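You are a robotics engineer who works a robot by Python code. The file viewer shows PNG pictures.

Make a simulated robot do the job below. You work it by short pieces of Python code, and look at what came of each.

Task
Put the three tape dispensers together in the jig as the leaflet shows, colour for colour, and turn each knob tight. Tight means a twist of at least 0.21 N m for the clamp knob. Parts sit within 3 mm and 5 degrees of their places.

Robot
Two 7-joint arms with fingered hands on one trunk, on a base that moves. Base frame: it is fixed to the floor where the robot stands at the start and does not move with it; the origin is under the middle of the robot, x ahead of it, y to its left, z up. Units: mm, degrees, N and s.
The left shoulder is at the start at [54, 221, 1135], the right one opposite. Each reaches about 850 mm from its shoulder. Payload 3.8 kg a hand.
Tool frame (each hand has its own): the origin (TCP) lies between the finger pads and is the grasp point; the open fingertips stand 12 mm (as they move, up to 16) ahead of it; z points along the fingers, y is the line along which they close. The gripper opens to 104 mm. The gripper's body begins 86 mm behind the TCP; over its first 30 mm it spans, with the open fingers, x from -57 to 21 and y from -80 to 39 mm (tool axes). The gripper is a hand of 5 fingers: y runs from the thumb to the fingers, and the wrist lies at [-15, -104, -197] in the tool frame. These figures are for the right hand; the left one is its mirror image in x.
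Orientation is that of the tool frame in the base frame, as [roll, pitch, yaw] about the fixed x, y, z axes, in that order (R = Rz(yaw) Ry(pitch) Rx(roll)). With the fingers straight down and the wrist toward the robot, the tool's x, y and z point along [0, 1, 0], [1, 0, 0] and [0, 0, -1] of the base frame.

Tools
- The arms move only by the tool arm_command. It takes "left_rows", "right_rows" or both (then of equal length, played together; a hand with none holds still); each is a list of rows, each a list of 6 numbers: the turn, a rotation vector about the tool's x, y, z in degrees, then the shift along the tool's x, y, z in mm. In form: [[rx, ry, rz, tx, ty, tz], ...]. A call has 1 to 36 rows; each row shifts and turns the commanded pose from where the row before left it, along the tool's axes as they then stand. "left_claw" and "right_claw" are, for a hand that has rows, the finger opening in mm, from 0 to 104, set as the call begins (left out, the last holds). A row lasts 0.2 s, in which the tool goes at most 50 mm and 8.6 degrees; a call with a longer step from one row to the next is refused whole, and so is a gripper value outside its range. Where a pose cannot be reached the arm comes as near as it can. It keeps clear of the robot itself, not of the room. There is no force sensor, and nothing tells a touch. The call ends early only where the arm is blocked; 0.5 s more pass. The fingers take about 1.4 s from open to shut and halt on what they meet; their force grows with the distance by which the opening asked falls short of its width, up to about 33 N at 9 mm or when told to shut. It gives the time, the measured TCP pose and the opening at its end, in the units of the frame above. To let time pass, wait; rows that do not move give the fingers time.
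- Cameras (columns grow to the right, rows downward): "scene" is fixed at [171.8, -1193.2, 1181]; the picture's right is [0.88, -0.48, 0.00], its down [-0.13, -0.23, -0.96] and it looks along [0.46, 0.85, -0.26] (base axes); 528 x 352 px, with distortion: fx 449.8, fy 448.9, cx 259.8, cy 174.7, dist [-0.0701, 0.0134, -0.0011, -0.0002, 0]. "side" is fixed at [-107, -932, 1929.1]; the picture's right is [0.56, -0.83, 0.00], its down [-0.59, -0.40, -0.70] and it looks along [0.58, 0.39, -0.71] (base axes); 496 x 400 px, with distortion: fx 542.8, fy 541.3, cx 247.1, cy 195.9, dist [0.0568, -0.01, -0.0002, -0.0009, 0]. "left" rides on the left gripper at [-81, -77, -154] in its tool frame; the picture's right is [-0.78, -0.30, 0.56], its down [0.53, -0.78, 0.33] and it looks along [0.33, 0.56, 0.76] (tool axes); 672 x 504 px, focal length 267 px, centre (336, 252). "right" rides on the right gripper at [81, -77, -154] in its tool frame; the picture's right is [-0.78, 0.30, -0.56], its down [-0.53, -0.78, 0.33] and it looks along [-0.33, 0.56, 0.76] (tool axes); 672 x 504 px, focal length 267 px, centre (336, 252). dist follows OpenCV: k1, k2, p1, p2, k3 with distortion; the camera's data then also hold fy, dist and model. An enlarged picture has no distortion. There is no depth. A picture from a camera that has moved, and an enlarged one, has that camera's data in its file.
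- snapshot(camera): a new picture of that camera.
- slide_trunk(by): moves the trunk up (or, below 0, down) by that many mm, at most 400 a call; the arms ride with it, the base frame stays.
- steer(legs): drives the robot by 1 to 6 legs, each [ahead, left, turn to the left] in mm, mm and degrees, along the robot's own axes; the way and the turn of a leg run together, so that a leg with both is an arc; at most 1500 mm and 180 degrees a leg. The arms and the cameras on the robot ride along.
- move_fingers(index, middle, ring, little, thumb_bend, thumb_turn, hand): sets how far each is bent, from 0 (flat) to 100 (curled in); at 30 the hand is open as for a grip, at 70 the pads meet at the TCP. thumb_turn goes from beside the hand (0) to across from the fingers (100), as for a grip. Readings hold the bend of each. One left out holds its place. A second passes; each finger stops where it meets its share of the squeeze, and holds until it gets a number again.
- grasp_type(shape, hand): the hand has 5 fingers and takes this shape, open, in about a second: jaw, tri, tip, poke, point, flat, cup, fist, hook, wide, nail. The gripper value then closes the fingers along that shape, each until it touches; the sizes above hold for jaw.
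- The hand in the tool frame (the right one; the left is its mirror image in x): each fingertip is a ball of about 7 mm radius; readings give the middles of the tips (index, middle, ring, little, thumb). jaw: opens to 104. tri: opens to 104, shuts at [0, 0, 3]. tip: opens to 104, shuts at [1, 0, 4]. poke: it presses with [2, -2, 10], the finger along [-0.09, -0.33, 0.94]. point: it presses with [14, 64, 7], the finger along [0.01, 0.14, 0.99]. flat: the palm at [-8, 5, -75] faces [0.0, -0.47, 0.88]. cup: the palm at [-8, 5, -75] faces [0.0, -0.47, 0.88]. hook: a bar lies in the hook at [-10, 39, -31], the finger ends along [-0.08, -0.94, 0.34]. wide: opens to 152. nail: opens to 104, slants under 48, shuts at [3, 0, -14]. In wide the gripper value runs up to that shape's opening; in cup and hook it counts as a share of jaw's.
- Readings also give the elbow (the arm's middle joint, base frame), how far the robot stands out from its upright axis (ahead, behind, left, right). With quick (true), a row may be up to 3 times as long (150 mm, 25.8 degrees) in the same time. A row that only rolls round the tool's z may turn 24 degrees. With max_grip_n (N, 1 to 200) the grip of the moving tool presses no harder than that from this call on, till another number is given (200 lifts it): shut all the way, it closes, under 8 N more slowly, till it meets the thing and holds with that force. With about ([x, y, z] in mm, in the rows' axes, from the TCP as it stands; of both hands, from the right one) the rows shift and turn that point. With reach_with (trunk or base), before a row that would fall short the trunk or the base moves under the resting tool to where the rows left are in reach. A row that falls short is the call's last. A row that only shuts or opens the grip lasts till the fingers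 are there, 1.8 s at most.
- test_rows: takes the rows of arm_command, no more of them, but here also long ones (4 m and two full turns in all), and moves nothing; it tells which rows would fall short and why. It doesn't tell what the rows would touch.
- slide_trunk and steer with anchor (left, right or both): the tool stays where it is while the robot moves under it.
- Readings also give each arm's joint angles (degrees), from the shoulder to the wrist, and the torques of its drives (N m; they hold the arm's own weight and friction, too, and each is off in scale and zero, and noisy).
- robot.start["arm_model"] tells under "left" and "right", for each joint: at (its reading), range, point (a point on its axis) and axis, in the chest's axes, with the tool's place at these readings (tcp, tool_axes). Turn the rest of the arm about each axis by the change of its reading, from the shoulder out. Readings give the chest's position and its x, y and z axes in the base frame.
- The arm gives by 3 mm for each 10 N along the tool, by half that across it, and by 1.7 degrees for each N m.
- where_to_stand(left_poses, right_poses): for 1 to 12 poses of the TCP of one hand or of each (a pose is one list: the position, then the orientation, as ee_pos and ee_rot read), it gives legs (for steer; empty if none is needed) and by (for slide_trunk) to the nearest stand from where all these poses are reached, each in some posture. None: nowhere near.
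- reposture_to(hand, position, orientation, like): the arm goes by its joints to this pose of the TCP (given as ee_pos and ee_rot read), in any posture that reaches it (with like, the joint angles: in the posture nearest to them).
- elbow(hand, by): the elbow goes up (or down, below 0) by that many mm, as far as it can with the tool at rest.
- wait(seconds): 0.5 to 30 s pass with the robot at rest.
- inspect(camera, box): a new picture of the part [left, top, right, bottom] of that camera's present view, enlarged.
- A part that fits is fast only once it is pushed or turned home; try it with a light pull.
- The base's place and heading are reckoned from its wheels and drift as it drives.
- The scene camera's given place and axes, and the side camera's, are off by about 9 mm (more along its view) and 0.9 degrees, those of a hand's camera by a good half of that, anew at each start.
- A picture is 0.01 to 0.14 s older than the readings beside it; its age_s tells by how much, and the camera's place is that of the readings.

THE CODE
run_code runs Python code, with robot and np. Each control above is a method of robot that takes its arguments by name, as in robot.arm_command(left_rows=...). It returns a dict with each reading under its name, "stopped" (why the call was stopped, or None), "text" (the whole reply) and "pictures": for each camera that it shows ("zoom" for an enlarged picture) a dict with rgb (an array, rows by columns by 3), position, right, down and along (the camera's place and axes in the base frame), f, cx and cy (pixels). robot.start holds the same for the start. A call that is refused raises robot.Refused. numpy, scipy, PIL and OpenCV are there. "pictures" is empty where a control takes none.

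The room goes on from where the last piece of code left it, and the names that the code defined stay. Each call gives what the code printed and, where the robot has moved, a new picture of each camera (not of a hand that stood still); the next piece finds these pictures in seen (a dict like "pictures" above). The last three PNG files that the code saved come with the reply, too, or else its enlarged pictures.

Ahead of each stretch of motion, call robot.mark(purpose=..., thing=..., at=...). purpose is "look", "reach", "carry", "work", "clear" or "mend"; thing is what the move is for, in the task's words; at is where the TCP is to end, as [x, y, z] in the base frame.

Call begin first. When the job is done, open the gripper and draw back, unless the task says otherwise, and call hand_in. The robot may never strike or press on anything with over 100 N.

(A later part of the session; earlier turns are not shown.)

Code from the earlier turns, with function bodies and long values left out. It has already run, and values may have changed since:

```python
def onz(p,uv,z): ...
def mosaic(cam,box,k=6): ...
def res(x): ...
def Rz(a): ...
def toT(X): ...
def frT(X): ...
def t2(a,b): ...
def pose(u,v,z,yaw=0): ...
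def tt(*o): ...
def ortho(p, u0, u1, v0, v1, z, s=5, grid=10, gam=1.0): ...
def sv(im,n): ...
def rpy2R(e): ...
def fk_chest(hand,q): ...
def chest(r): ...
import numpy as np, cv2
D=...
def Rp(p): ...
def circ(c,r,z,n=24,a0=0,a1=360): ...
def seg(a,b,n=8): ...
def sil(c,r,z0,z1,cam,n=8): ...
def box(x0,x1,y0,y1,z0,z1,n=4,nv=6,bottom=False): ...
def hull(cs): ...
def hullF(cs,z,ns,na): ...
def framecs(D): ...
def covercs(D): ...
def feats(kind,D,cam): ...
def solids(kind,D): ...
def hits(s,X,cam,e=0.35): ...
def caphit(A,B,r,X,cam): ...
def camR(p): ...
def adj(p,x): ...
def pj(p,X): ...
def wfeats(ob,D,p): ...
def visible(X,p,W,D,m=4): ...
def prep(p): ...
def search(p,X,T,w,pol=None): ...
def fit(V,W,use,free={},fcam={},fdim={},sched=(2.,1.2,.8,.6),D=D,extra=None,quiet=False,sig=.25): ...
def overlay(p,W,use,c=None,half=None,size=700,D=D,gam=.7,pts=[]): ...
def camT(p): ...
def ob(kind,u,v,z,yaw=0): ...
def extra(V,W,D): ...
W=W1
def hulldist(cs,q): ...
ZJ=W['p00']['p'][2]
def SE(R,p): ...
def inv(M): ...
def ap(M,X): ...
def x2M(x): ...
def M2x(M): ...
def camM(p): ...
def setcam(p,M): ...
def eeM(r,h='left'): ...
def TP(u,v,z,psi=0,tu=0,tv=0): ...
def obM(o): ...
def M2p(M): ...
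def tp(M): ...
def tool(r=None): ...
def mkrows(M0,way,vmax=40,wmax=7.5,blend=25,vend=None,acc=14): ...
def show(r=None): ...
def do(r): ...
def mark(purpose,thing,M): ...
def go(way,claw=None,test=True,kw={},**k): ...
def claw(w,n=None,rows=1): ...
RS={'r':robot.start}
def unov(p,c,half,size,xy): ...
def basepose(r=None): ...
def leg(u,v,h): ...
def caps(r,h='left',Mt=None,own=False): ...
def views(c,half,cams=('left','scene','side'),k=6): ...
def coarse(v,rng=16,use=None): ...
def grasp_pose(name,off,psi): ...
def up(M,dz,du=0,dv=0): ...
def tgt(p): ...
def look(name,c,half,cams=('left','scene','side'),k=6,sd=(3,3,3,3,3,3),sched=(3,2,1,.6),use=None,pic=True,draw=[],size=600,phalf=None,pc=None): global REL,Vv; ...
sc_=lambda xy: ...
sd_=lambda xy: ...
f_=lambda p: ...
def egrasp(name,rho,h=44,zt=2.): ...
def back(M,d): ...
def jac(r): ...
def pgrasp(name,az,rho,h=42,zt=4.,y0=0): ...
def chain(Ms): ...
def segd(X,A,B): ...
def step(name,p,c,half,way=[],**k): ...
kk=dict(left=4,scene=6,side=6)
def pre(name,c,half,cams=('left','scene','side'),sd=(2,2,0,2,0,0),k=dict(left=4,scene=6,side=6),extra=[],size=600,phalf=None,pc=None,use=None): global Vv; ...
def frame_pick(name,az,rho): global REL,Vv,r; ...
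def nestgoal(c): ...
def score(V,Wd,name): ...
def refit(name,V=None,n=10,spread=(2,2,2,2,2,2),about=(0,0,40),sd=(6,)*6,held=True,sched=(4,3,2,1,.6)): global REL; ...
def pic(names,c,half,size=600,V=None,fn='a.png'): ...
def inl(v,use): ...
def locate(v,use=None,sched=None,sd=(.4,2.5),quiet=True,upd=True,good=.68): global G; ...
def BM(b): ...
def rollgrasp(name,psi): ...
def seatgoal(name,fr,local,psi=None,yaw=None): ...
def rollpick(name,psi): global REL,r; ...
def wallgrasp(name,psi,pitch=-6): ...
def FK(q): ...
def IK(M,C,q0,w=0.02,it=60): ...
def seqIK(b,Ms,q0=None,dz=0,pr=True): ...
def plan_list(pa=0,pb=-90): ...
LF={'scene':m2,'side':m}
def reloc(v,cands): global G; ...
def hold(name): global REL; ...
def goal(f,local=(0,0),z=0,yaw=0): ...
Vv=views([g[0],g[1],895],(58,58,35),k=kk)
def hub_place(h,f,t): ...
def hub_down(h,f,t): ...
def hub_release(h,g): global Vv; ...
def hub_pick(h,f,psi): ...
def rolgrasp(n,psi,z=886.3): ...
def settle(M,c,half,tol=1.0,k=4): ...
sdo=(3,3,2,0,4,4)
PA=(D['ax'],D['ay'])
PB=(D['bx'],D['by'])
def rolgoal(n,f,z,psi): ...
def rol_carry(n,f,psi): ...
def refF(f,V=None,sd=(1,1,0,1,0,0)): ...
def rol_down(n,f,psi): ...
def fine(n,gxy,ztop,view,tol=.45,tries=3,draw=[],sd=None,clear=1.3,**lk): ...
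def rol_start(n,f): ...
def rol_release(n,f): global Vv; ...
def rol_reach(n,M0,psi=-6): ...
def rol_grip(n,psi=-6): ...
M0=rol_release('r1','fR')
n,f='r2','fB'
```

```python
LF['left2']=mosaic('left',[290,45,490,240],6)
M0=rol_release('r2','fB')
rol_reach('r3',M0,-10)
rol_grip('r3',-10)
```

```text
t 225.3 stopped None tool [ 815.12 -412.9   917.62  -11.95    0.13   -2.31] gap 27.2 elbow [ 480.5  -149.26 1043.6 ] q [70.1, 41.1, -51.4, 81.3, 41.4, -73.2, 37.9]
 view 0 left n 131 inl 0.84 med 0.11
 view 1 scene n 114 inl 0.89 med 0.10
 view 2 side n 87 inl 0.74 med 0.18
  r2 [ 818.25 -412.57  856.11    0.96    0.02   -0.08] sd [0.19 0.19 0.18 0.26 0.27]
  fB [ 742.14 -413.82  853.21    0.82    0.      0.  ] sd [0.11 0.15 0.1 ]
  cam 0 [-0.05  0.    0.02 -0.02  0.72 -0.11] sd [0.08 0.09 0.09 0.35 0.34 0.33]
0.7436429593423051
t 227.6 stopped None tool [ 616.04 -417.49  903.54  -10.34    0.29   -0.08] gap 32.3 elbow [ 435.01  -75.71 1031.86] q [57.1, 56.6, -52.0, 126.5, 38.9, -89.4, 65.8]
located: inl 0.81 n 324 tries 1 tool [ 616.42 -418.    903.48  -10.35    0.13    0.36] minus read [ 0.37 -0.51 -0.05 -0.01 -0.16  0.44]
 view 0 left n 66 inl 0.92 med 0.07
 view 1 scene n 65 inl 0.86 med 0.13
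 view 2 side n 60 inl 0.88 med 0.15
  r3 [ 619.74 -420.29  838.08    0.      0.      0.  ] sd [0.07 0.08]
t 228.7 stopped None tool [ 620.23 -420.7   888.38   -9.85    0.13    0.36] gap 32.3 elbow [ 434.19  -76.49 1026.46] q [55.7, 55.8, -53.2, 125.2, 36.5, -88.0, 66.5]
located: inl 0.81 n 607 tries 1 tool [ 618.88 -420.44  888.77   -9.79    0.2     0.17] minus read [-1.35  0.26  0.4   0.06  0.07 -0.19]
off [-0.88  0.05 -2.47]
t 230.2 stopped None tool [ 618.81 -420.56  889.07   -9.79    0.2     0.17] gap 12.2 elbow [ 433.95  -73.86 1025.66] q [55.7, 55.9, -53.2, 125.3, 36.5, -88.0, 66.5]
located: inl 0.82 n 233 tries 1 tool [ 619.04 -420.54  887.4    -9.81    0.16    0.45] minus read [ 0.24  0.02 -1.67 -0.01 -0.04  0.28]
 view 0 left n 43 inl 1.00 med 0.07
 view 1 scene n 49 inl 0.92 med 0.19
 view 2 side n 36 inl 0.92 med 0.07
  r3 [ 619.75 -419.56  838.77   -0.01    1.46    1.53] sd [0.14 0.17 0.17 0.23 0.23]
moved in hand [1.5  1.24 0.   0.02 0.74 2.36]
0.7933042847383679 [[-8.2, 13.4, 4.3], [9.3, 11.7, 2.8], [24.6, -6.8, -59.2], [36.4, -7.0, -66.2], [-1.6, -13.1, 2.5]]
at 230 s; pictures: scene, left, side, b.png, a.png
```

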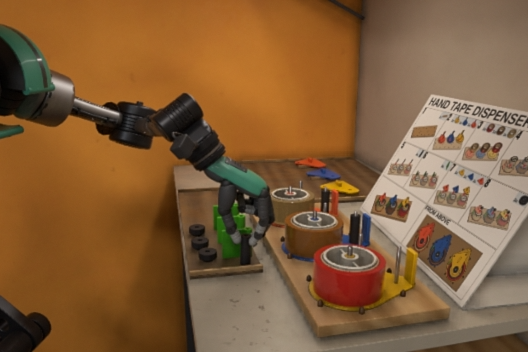

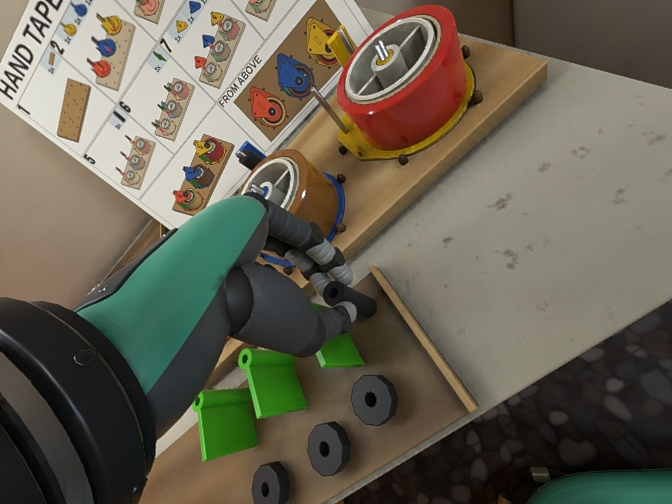

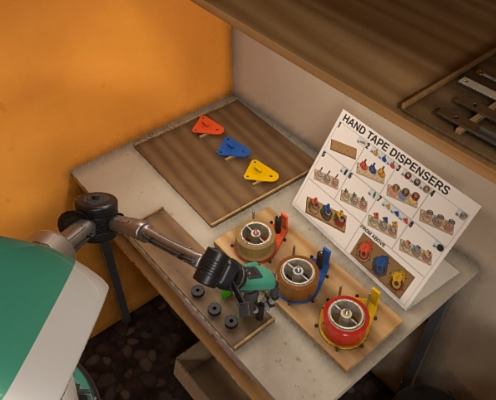

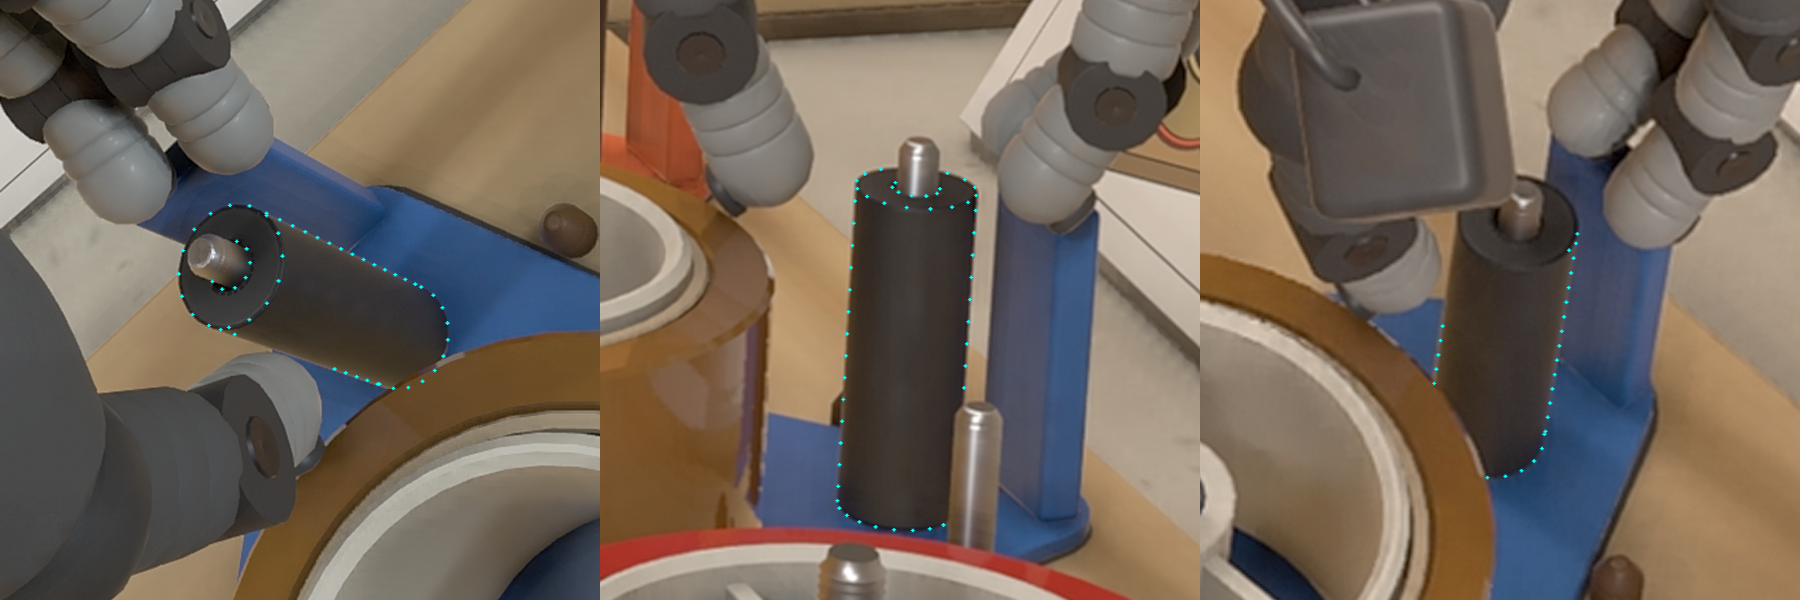

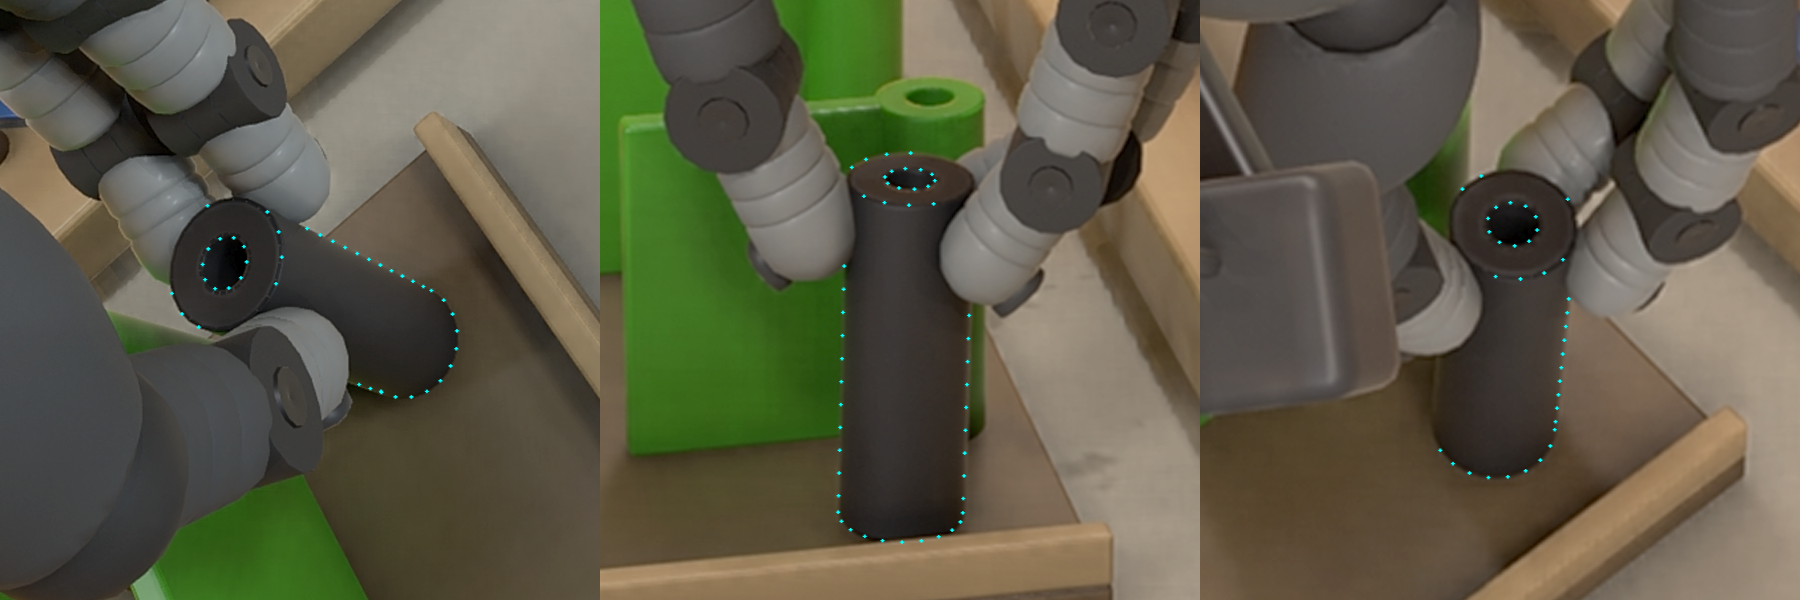

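```python
def fine(n,gxy,ztop,view,tol=.5,tries=4,draw=[],sd=None,clear=1.6,**lk):
    """translate only: bring the held part's origin over gxy, just above ztop"""
    for i in range(tries+1):
        p=W[n]['p']; d=np.array(gxy)-p[:2]; print('  gap %.2f off'%(p[2]-ztop),d,'tilt',p[4:])
        if (np.linalg.norm(d)<tol and p[2]-ztop<clear+2): return True
        if i==tries: return False
        dz=min(0,ztop+clear-p[2])*(.65 if i==0 else 1)
        go([up(tool(),dz,*(d*(.75 if i==0 else 1)))],vmax=5,acc=3)
        look(n,*view,k=kk,sd=sd or sdo,draw=draw,**lk)
def rol_down(n,f,psi):
    g=rolgoal(n,f,0,psi); g[2]=919-(tool()[2,3]-W[n]['p'][2])
    step(n,g,[g[0]-15,g[1],890],(55,45,40),vmax=10,acc=4,k=kk,sd=sdo,draw=[f],pc=[g[0],g[1],897],phalf=48)
    print(RS['r']['left_fingertips'],score(Vv,W,n))
n,f='r3','fY'
mark('carry','black roller',tgt(rolgoal(n,f,870,-22)))
rol_carry(n,f,-22)
assert score(Vv,W,n)>.55 and np.hypot(*W[n]['p'][4:])<3.5
if rol_start(n,f): rol_down(n,f,-22)
```

```text
t 233.1 stopped None tool [ 815.84 -565.78  969.37  -22.18   -1.92   -0.81] gap 11.5 elbow [ 506.73 -272.37 1080.28] q [84.1, 18.0, -54.6, 59.0, 43.0, -72.9, 29.8]
located: inl 0.74 n 364 tries 1 tool [ 817.3  -565.87  971.15  -22.21   -1.74   -1.06] minus read [ 1.45 -0.09  1.78 -0.03  0.18 -0.25]
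 view 0 left n 47 inl 0.94 med 0.10
 view 1 scene n 53 inl 0.98 med 0.09
 view 2 side n 28 inl 1.00 med 0.12
  r3 [ 819.21 -566.97  922.04  -12.41   -0.49    0.77] sd [0.16 0.15 0.14 0.23 0.26]
moved in hand [-0.47  0.98  0.   -0.18 -0.26 -0.52]
arm: asked [ 198.21 -143.04   80.2   -12.2    -1.66   -1.23] error [ 0.04 -2.29  3.55 -0.2  -0.24 -0.28]
part error [ 0.05 -2.71  3.04 -0.2  -0.49  0.77]
torques [17.96, 0.19, 6.48, 3.71, -0.33, 0.72, -0.04]
[[-9.7, 11.7, 3.7], [8.2, 11.9, 4.0], [25.5, -4.0, -66.6], [36.4, -5.1, -71.0], [-0.1, -12.3, 3.4]] 0.8327969212668234
 view 0 left n 106 inl 0.90 med 0.11
 view 1 scene n 100 inl 0.84 med 0.14
 view 2 side n 90 inl 0.83 med 0.15
  fY [ 742.95 -563.11  853.16   -1.03    0.      0.  ] sd [0.07 0.1  0.07]
  gap 7.20 off [-0.14  2.49] tilt [-0.49  0.77]
t 234.2 stopped None tool [ 818.56 -563.74  966.25  -22.21   -1.74   -1.06] gap 12.5 elbow [ 505.81 -272.22 1076.97] q [83.4, 18.5, -54.5, 59.7, 42.9, -72.7, 30.0]
located: inl 0.79 n 362 tries 1 tool [ 816.63 -562.75  967.97  -22.2    -1.99   -1.09] minus read [-1.93  0.99  1.72  0.   -0.25 -0.04]
 view 0 left n 49 inl 0.98 med 0.07
 view 1 scene n 56 inl 0.98 med 0.06
 view 2 side n 31 inl 0.97 med 0.08
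  r3 [ 819.21 -563.57  918.48  -12.41   -0.57    0.18] sd [0.16 0.14 0.14 0.23 0.27]
moved in hand [ 0.28 -0.5  -0.    0.52  0.63 -0.38]
  gap 3.63 off [-0.14 -0.91] tilt [-0.57  0.18]
t 234.9 stopped None tool [ 815.47 -563.09  966.87  -22.2    -1.99   -1.09] gap 12.5 elbow [ 505.63 -268.07 1078.73] q [83.2, 18.5, -54.6, 59.8, 42.8, -72.5, 30.1]
located: inl 0.77 n 341 tries 1 tool [ 816.69 -563.15  965.58  -22.17   -2.03   -1.12] minus read [ 1.22 -0.06 -1.29  0.03 -0.05 -0.02]
 view 0 left n 44 inl 0.95 med 0.09
 view 1 scene n 52 inl 0.98 med 0.06
 view 2 side n 29 inl 0.97 med 0.12
  r3 [ 819.45 -564.02  915.79  -12.38   -0.72    0.18] sd [0.16 0.15 0.14 0.25 0.27]
moved in hand [-0.1  -0.   -0.    0.16  0.02 -0.3 ]
  gap 0.95 off [-0.39 -0.46] tilt [-0.72  0.18]
t 235.2 stopped None tool [ 816.69 -563.15  965.48  -22.17   -2.03   -1.12] gap 12.5 elbow [ 506.36 -268.7  1076.46] q [83.2, 18.5, -54.6, 59.8, 42.8, -72.5, 30.1]
located: inl 0.77 n 351 tries 1 tool [ 816.7  -563.2   965.52  -22.19   -2.05   -1.12] minus read [ 0.01 -0.06  0.04 -0.02 -0.01 -0.01]
 view 0 left n 45 inl 0.96 med 0.09
 view 1 scene n 51 inl 0.98 med 0.05
 view 2 side n 31 inl 1.00 med 0.11
  r3 [ 819.44 -564.08  915.72  -12.39   -0.69    0.23] sd [0.16 0.14 0.14 0.24 0.28]
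moved in hand [ 0.02  0.07  0.   -0.03 -0.   -0.01]
  gap 0.88 off [-0.38 -0.4 ] tilt [-0.69  0.23]
t 235.7 stopped None tool [ 816.77 -563.08  965.52  -22.19   -2.05   -1.12] gap 12.6 elbow [ 506.44 -268.64 1076.4 ] q [83.2, 18.5, -54.6, 59.8, 42.8, -72.5, 30.1]
located: inl 0.77 n 351 tries 1 tool [ 816.71 -563.15  965.52  -22.19   -2.05   -1.11] minus read [-0.06 -0.07 -0.    0.   -0.01  0.02]
 view 0 left n 45 inl 0.96 med 0.10
 view 1 scene n 51 inl 0.98 med 0.05
 view 2 side n 31 inl 1.00 med 0.13
  r3 [ 819.45 -564.02  915.65  -12.39   -0.7     0.27] sd [0.16 0.15 0.14 0.24 0.28]
moved in hand [-0.01  0.02  0.    0.01  0.01 -0.07]
  gap 0.81 off [-0.39 -0.45] tilt [-0.7   0.27]
Traceback (most recent call last):
  File "code117", line 18, in <module>
    if rol_start(n,f): rol_down(n,f,-22)
       ~~~~~~~~~^^^^^
  File "code113", line 12, in rol_start
    assert fine(n,g[:2],ZJ+D['pin_h']+.3,view,draw=[f],**lk)
           ~~~~^^^^^^^^^^^^^^^^^^^^^^^^^^^^^^^^^^^^^^^^^^^^^
AssertionError
at 236 s; pictures: scene, left, side, a.png
```

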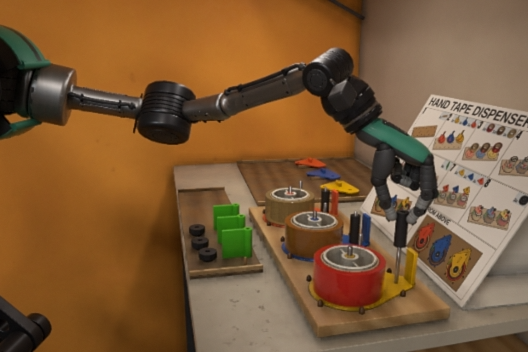

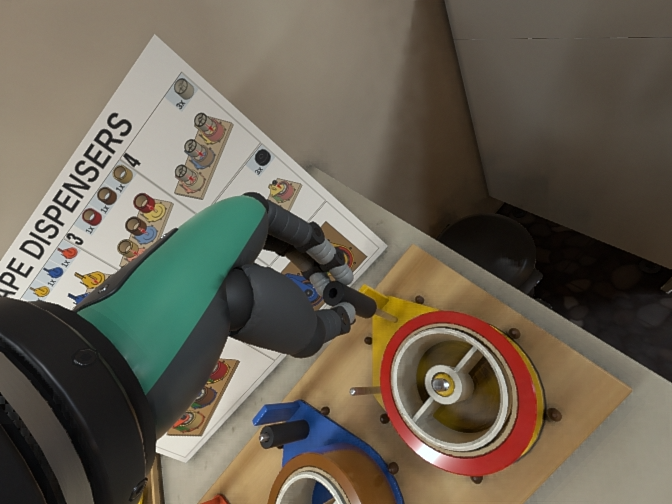

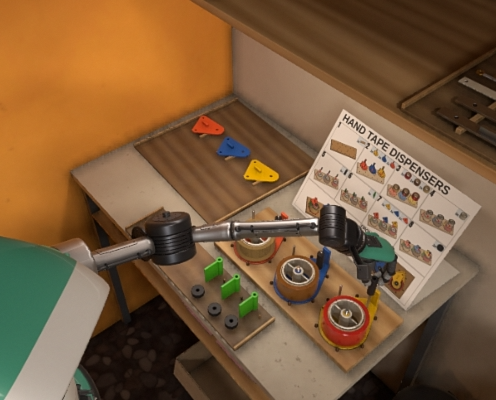

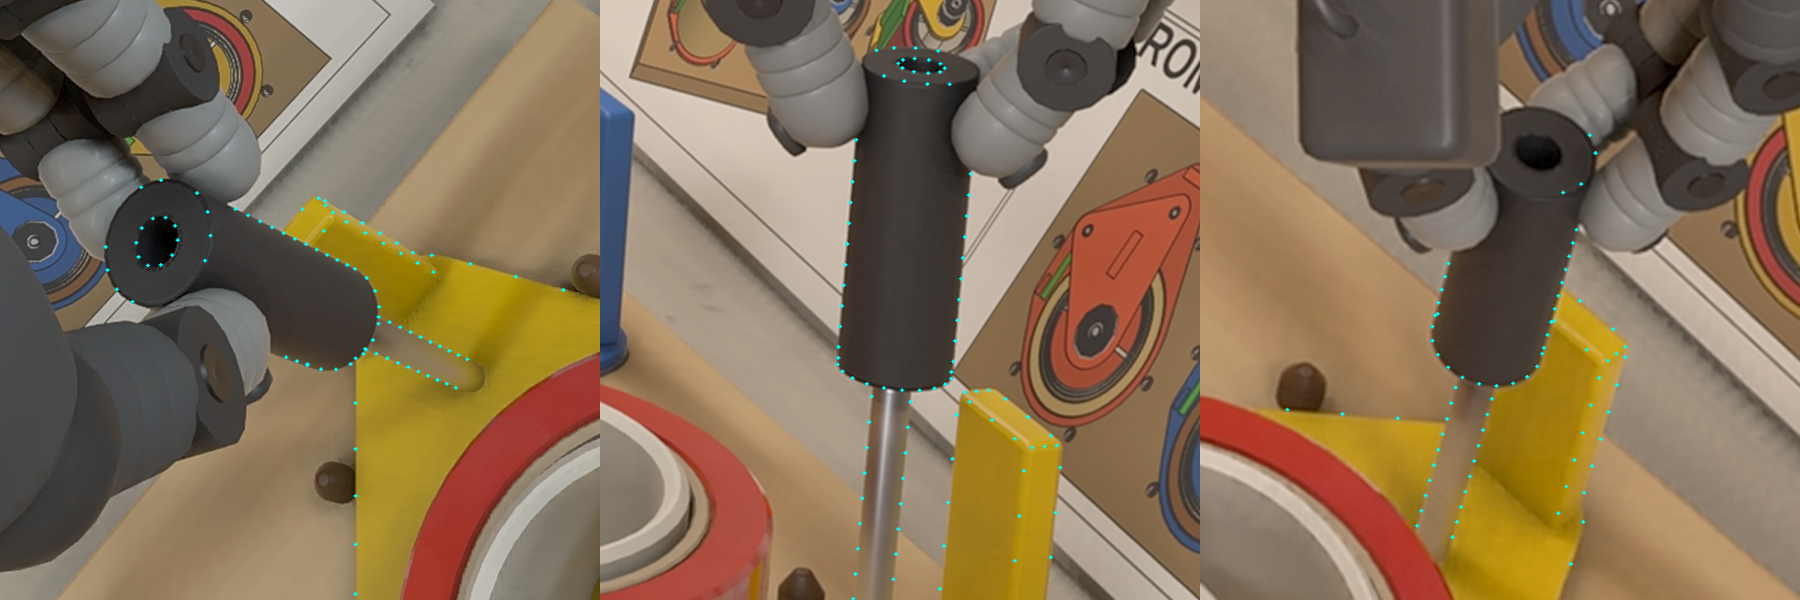

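```python
g=goal(f,PA,0); view=([g[0]-15,g[1],912],(55,45,55)); lk=dict(pc=[g[0],g[1],928],phalf=48); t0=RS['r']['left_joint torques'][0]
go([up(tool(),-4.8)],vmax=3,acc=2)
look(n,*view,k=kk,sd=sdo,draw=[f],**lk)
p=W[n]['p']; ok=np.linalg.norm(p[:2]-g[:2])<1.3 and p[2]<913 and np.hypot(*p[4:])<4 and score(Vv,W,n)>.5
print('ok',ok,p-g,'dtorque',RS['r']['left_joint torques'][0]-t0,score(Vv,W,n))
if ok: rol_down(n,f,-22)
```

```text
t 236.8 stopped None tool [ 817.2  -564.18  960.23  -22.19   -2.05   -1.11] gap 12.5 elbow [ 503.14 -268.93 1072.35] q [82.9, 18.4, -54.7, 59.5, 42.5, -72.1, 30.2]
located: inl 0.78 n 347 tries 1 tool [ 816.88 -564.12  961.11  -22.18   -1.98   -1.14] minus read [-0.32  0.05  0.89  0.    0.07 -0.03]
 view 0 left n 49 inl 0.96 med 0.06
 view 1 scene n 54 inl 0.98 med 0.08
 view 2 side n 29 inl 1.00 med 0.11
  r3 [ 819.43 -565.14  911.54  -12.39   -0.64    0.4 ] sd [0.16 0.14 0.14 0.23 0.26]
moved in hand [-0.04  0.16  0.   -0.17 -0.24  0.29]
ok True [  0.37  -0.66 911.54 -11.36  -0.64   0.4 ] dtorque -0.13000000000000256 0.8705682351000119
t 238.7 stopped None tool [ 815.76 -563.58  918.11  -22.3    -1.17   -1.8 ] gap 13.8 elbow [ 498.76 -268.27 1055.41] q [78.7, 18.5, -55.9, 59.9, 39.6, -68.3, 31.5]
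located: inl 0.75 n 255 tries 1 tool [ 816.24 -564.45  916.34  -22.12   -1.16   -1.74] minus read [ 0.48 -0.87 -1.77  0.17  0.02  0.05]
 view 0 left n 43 inl 0.91 med 0.09
 view 1 scene n 49 inl 0.96 med 0.07
 view 2 side n 20 inl 1.00 med 0.03
  r3 [ 818.79 -565.33  867.21  -12.31   -0.48    0.07] sd [0.17 0.14 0.16 0.25 0.3 ]
moved in hand [-0.71  0.12  0.   -0.38 -0.68  0.43]
arm: asked [ -0.72   0.1  -42.12   0.17   0.64  -0.41] error [ 0.07 -0.42 -2.65 -0.11  0.18 -0.2 ]
part error [-0.27 -0.85 -2.21 -0.11 -0.48  0.07]
torques [17.98, -0.02, 6.47, 3.6, -0.29, 0.59, -0.09]
[[-9.1, 12.5, 3.4], [8.8, 12.3, 3.6], [24.8, -4.9, -63.5], [37.6, -5.2, -70.2], [0.5, -12.4, 1.9]] 0.8604204878497227
at 239 s; pictures: scene, left, side, a.png
```

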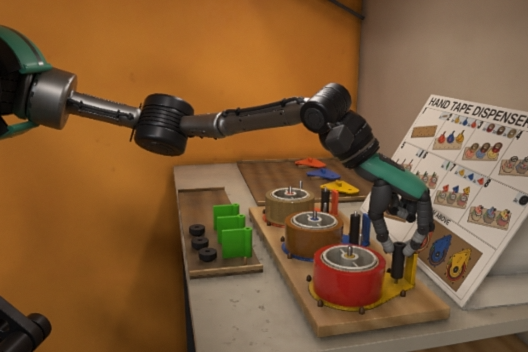

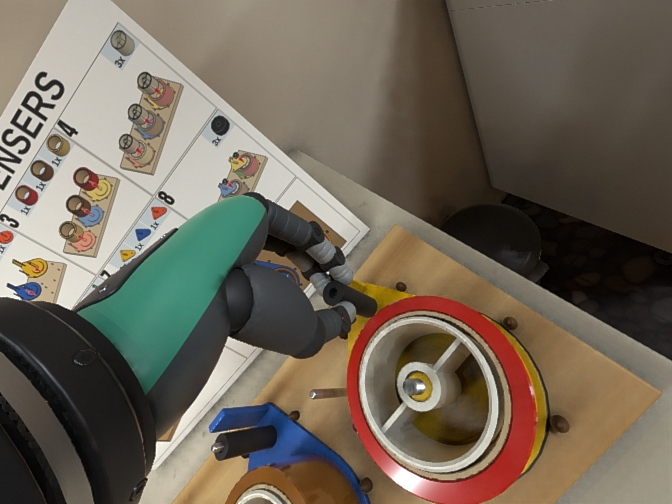

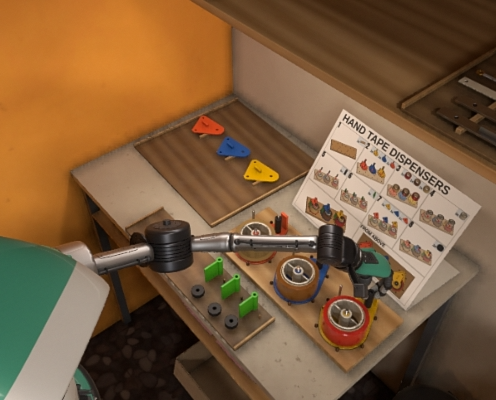

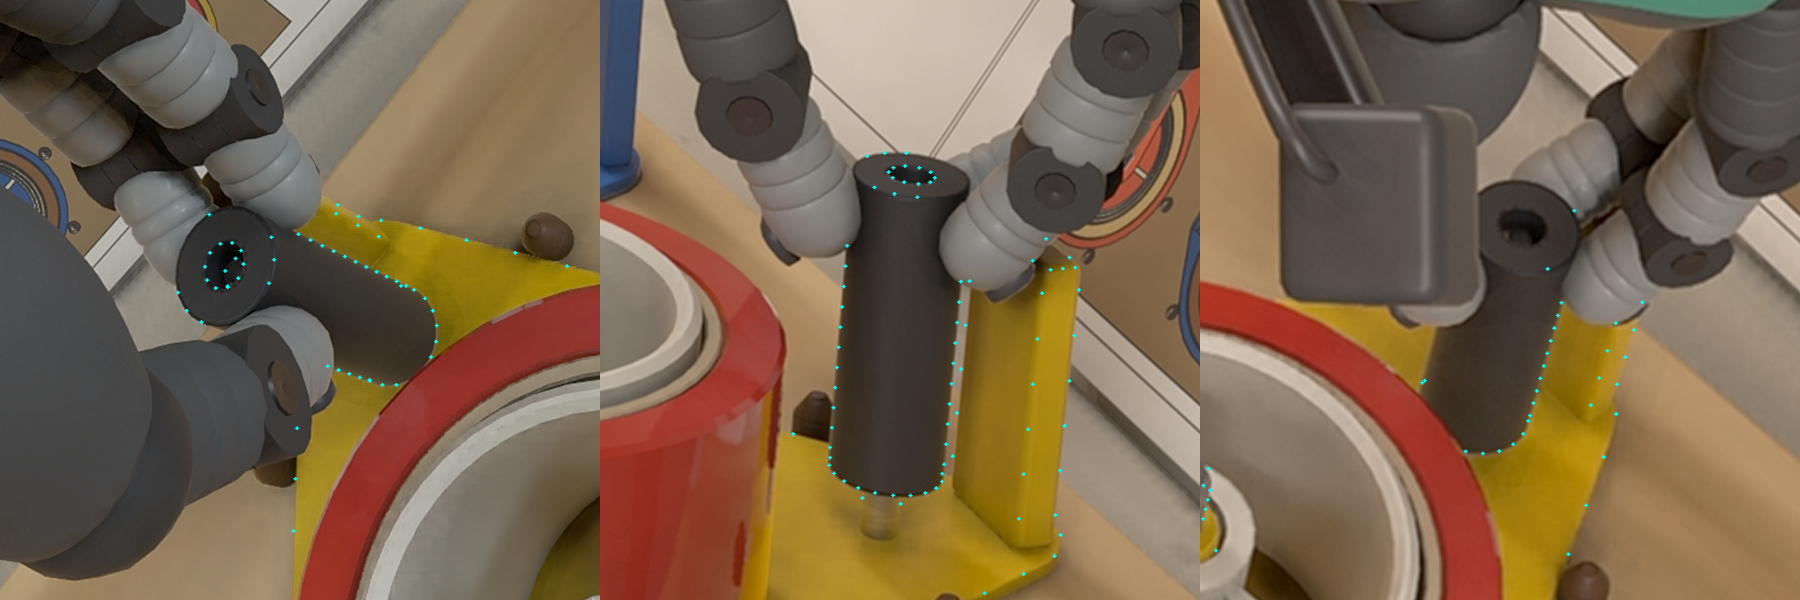

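```python
M0=tool(); mark('clear','black roller',up(M0,40))
go([up(M0,2.5)],claw=22,vmax=3,acc=3)
g=goal(f,PA,856.3); W[n]['p']=g.copy()
Vv=views([g[0]-15,g[1],885],(55,45,35),k=kk)
V2,W2,_=fit(Vv,W,[n,f],free={n:(1,1,3,0,1,1),f:(1,1,0,1,0,0)},fcam={0:(.1,.1,.1,1,1,1)},sched=(3,2,1,.6)); W[n]=W2[n]; W[f]=W2[f]; print(score(V2,W,n),RS['r']['left_finger_gap'])
pic([n],[g[0],g[1],890],45,V=V2,fn='b.png')
im=LF['left2']['rgb']; print(im.shape); sv((255*(im/255.)**.8).astype(np.uint8),'a.png')
```

```text
t 239.6 stopped None tool [ 815.21 -566.3   918.65  -22.13   -1.1    -1.87] gap 20.5 elbow [ 501.12 -266.95 1058.11] q [79.4, 18.8, -57.3, 59.8, 40.7, -67.9, 32.0]
 view 0 left n 109 inl 0.90 med 0.07
 view 1 scene n 137 inl 0.85 med 0.10
 view 2 side n 76 inl 0.88 med 0.09
  r3 [ 818.78 -564.95  855.92   -1.03   -0.08   -0.02] sd [0.19 0.17 0.17 0.25 0.29]
  fY [ 742.63 -563.29  853.16   -1.12    0.      0.  ] sd [0.12 0.13 0.09]
  cam 0 [-0.01 -0.07  0.02 -1.91  0.35 -0.71] sd [0.08 0.09 0.09 0.35 0.34 0.36]
0.8592464588952262 20.5
(1170, 1200, 3)
at 240 s; pictures: scene, left, side, b.png, a.png
```

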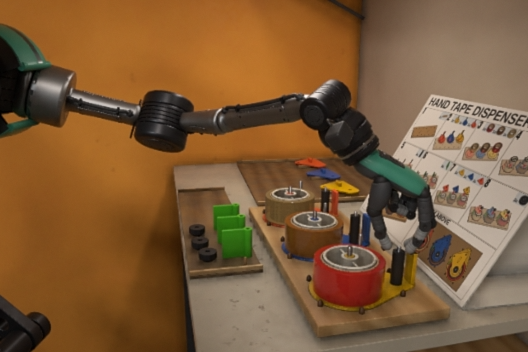

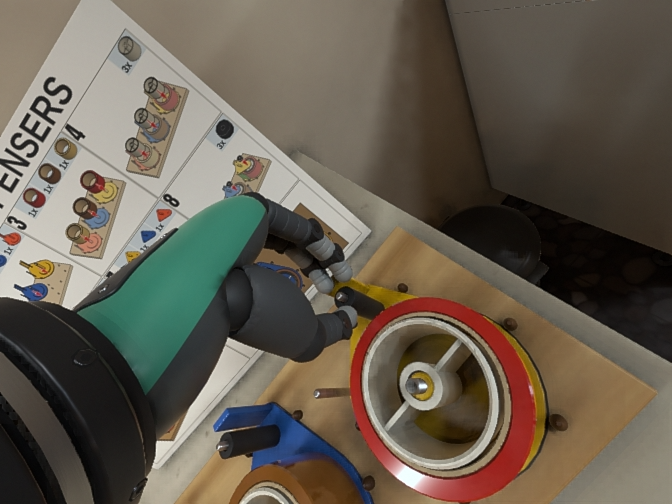

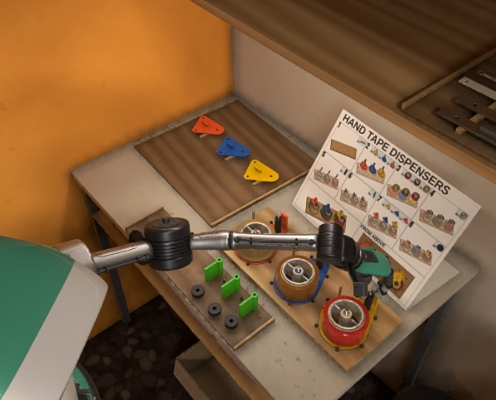

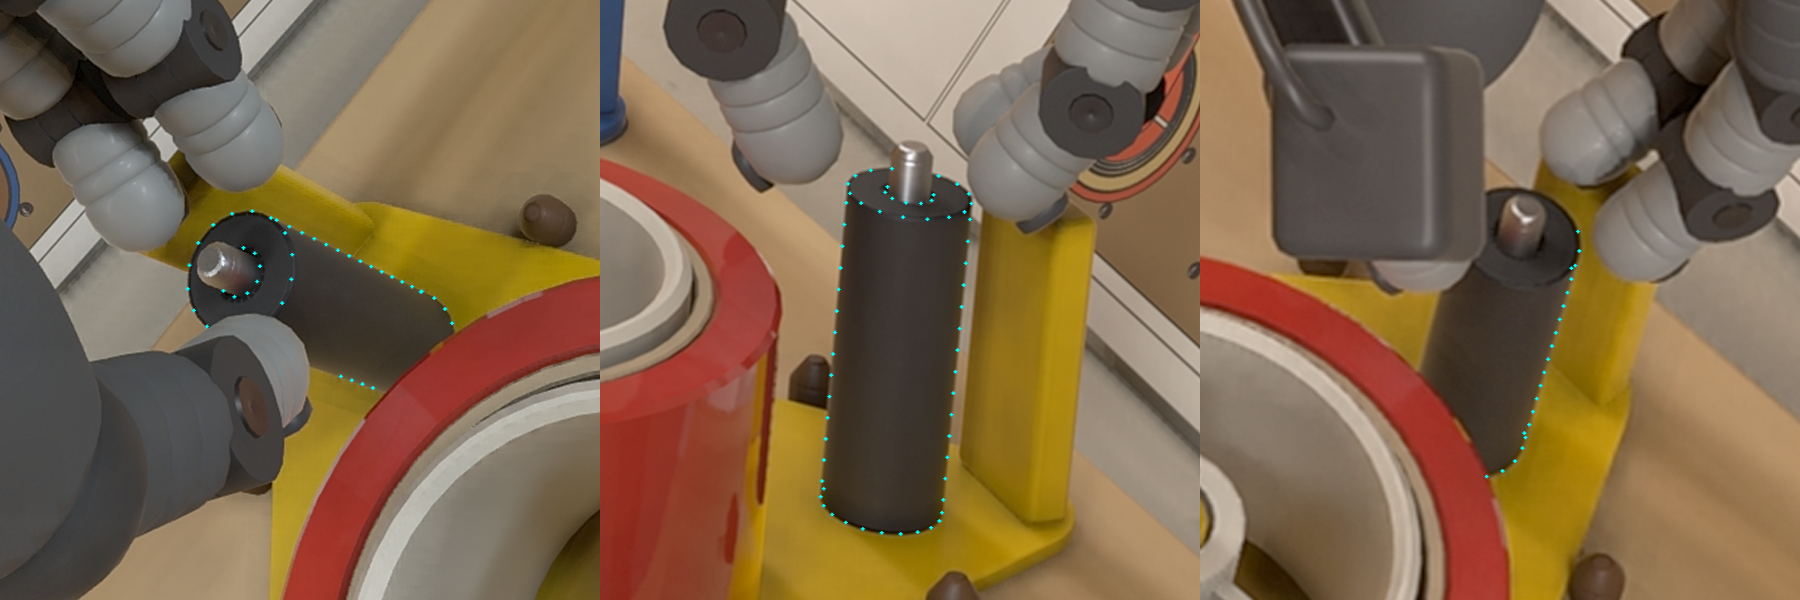

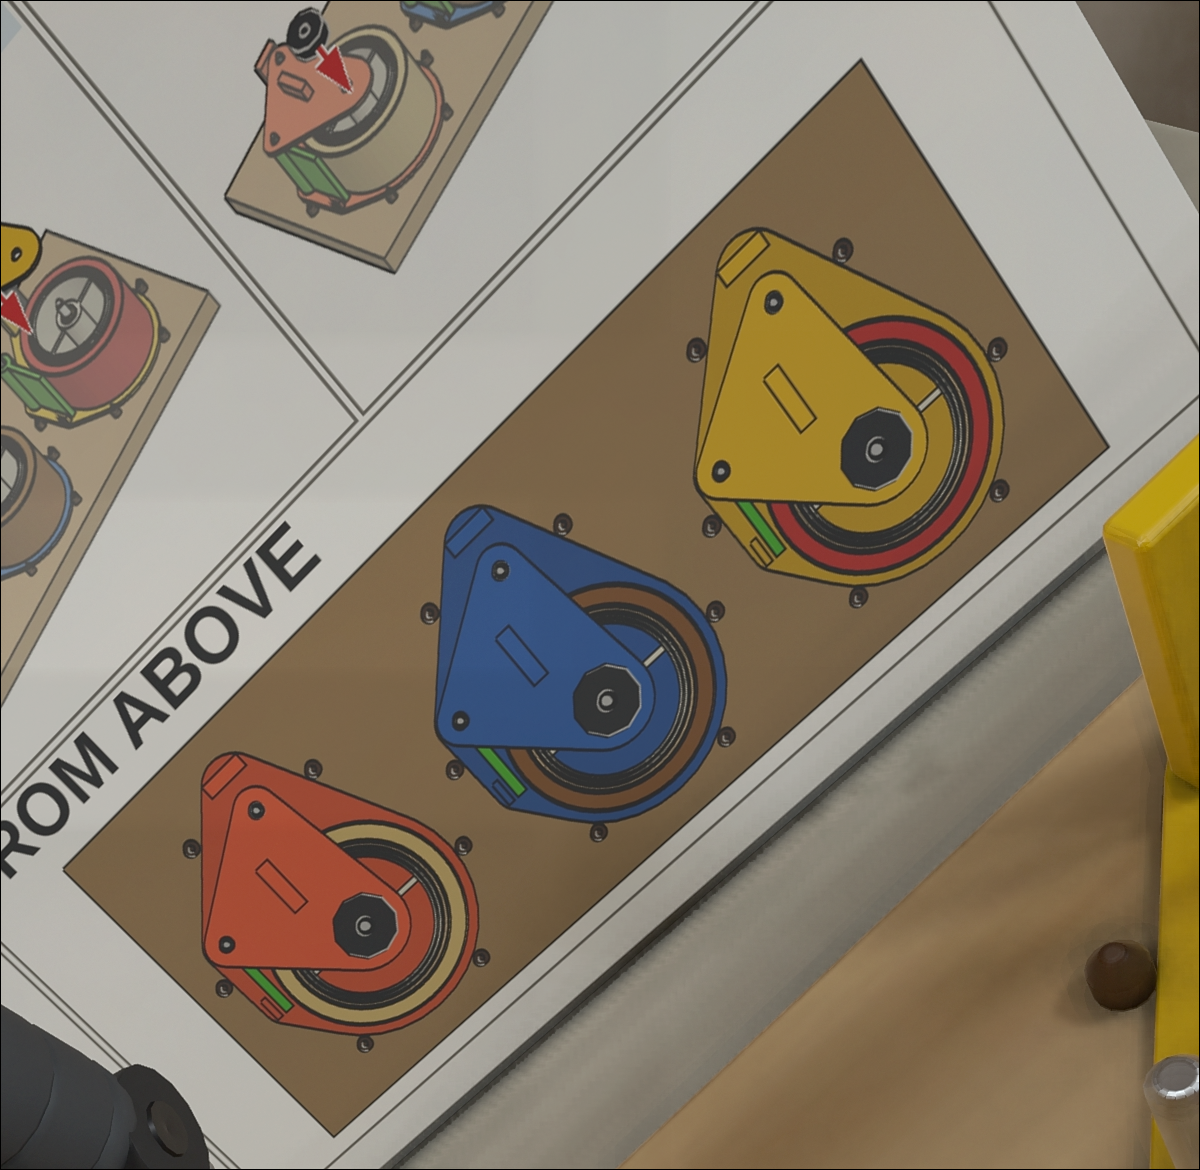

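```python
px=np.array([[365,925],[256,811],[227,944],[607,700],[500,570],[461,721],[877,449],[773,302],[721,471]],float)
loc=np.array([[0,0],PA,PB]); wp=np.vstack([loc+[0,150.3],loc,loc-[0,150.3]])
Hh,_=cv2.findHomography(px,wp); print(cv2.perspectiveTransform(px[None],Hh)[0]-wp)
s=7; A=np.array([[0,-s,80*s],[-s,0,65*s],[0,0,1.]]); outs=[]
for dv in(150.3,0,-150.3):
    T=np.array([[1,0,0],[0,1,-dv],[0,0,1.]]); o=cv2.warpPerspective((255*(im/255.)**.7).astype(np.uint8),A@T@Hh,(600,700),flags=cv2.INTER_CUBIC)
    for v in(50,54.6,60):
        x=int((80-v)*s); cv2.line(o,(x,0),(x,699),(0,255,255) if v==54.6 else (255,255,255),1)
    for u in(-10,0,10,20,40): y=int((65-u)*s); cv2.line(o,(0,y),(60,y),(255,255,255),1); cv2.putText(o,str(u),(2,y-3),0,.5,(255,255,255))
    outs.append(o)
sv(np.hstack(outs),'a.png')
```

```text
[[ 0.24  0.14]
 [-0.19  0.21]
 [ 0.04 -0.14]
 [ 0.05  0.01]
 [ 0.22 -0.19]
 [-0.34 -0.12]
 [-0.14 -0.01]
 [ 0.13  0.13]
 [-0.01 -0.01]]
at 240 s; pictures: a.png
```

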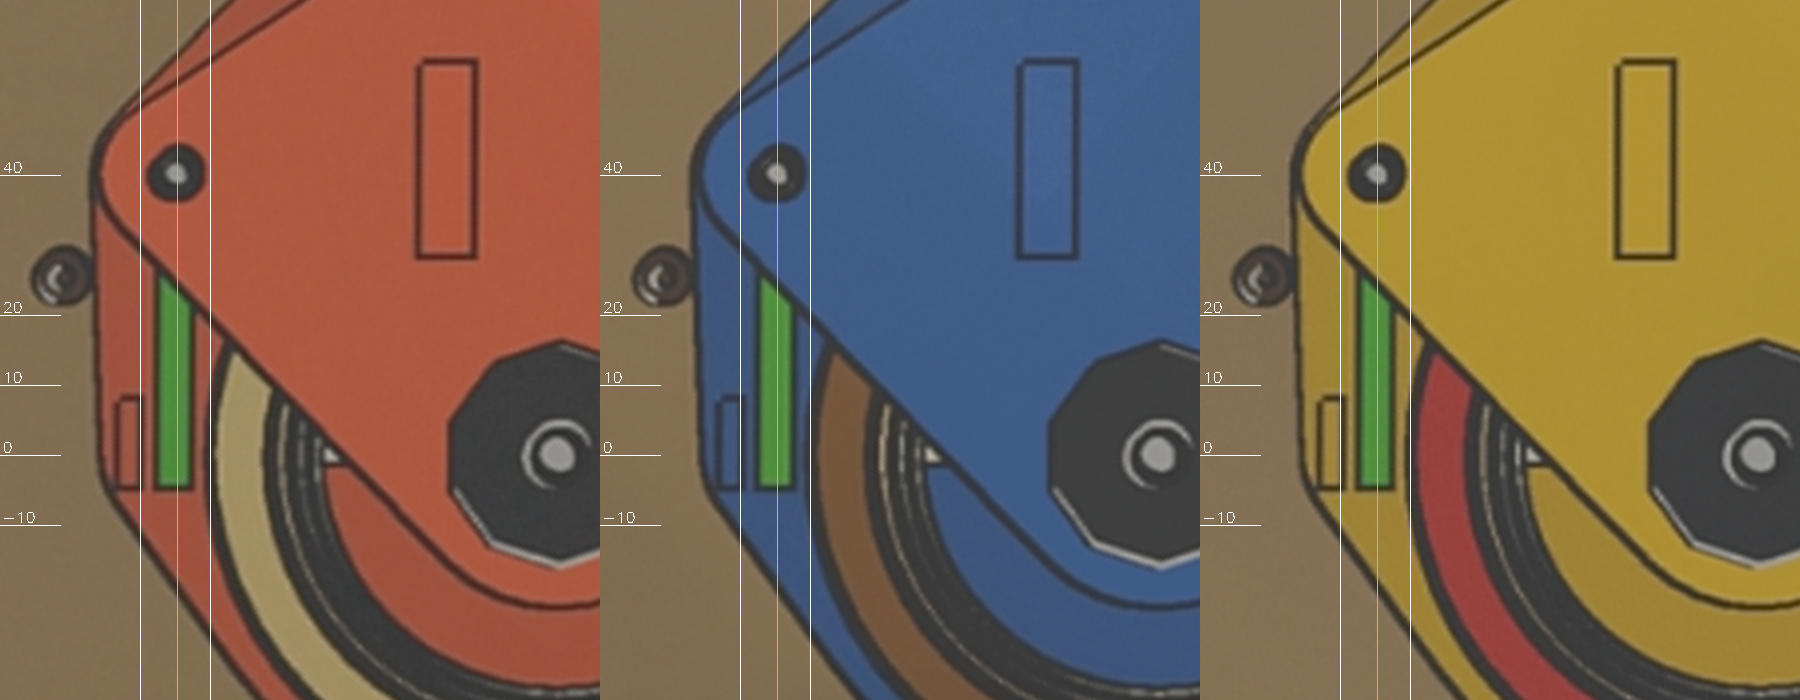

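```python
def flgrasp(n,z=886.3):
    o=W[n]['p']; c=ap(obM(W[n]),[-25.5,0,0]); return TP(c[0],c[1],z,o[3]-90)
def fl_reach(n,M0,lift=42):
    Mg=flgrasp(n); mark('reach','green flap',Mg)
    go([up(M0,lift),up(Mg,62,14,0),up(Mg,19)],claw=22,vmax=45,blend=18)
    a=W[n]['p']; pre(n,[a[0]+10,a[1],865],(85,70,35),sd=(2,2,0,2,0,0),pc=[a[0]-20,a[1],878],phalf=50)
    print(RS['r']['left_fingertips'])
M0=tool(); Mg=flgrasp('g3')
print(chain([up(M0,42),up(Mg,62,14,0),Mg,up(Mg,95),TP(757,-509,980,-91),TP(757,-509,917,-91)]))
fl_reach('g3',M0)
```

```text
every row is in reach
t 242.8 stopped None tool [ 603.41 -388.52  905.3   -89.33    0.08    0.24] gap 23.9 elbow [ 406.64  -39.46 1045.2 ] q [50.0, 65.1, -38.4, 110.4, 95.6, -71.1, -36.4]
located: inl 0.88 n 347 tries 1 tool [ 603.86 -387.18  906.69  -89.59    0.14    0.12] minus read [ 0.45  1.34  1.39 -0.26  0.06 -0.12]
 view 0 left n 52 inl 0.96 med 0.10
 view 1 scene n 71 inl 0.85 med 0.14
 view 2 side n 39 inl 0.72 med 0.21
  g3 [ 629.7  -390.05  838.09    0.26    0.      0.  ] sd [0.08 0.13 0.26]
[[-8.2, 18.7, 4.2], [8.5, 18.4, 4.5], [25.2, -7.1, -55.8], [36.9, -9.3, -61.5], [0.2, -18.3, 2.0]]
at 243 s; pictures: scene, left, side, a.png
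```

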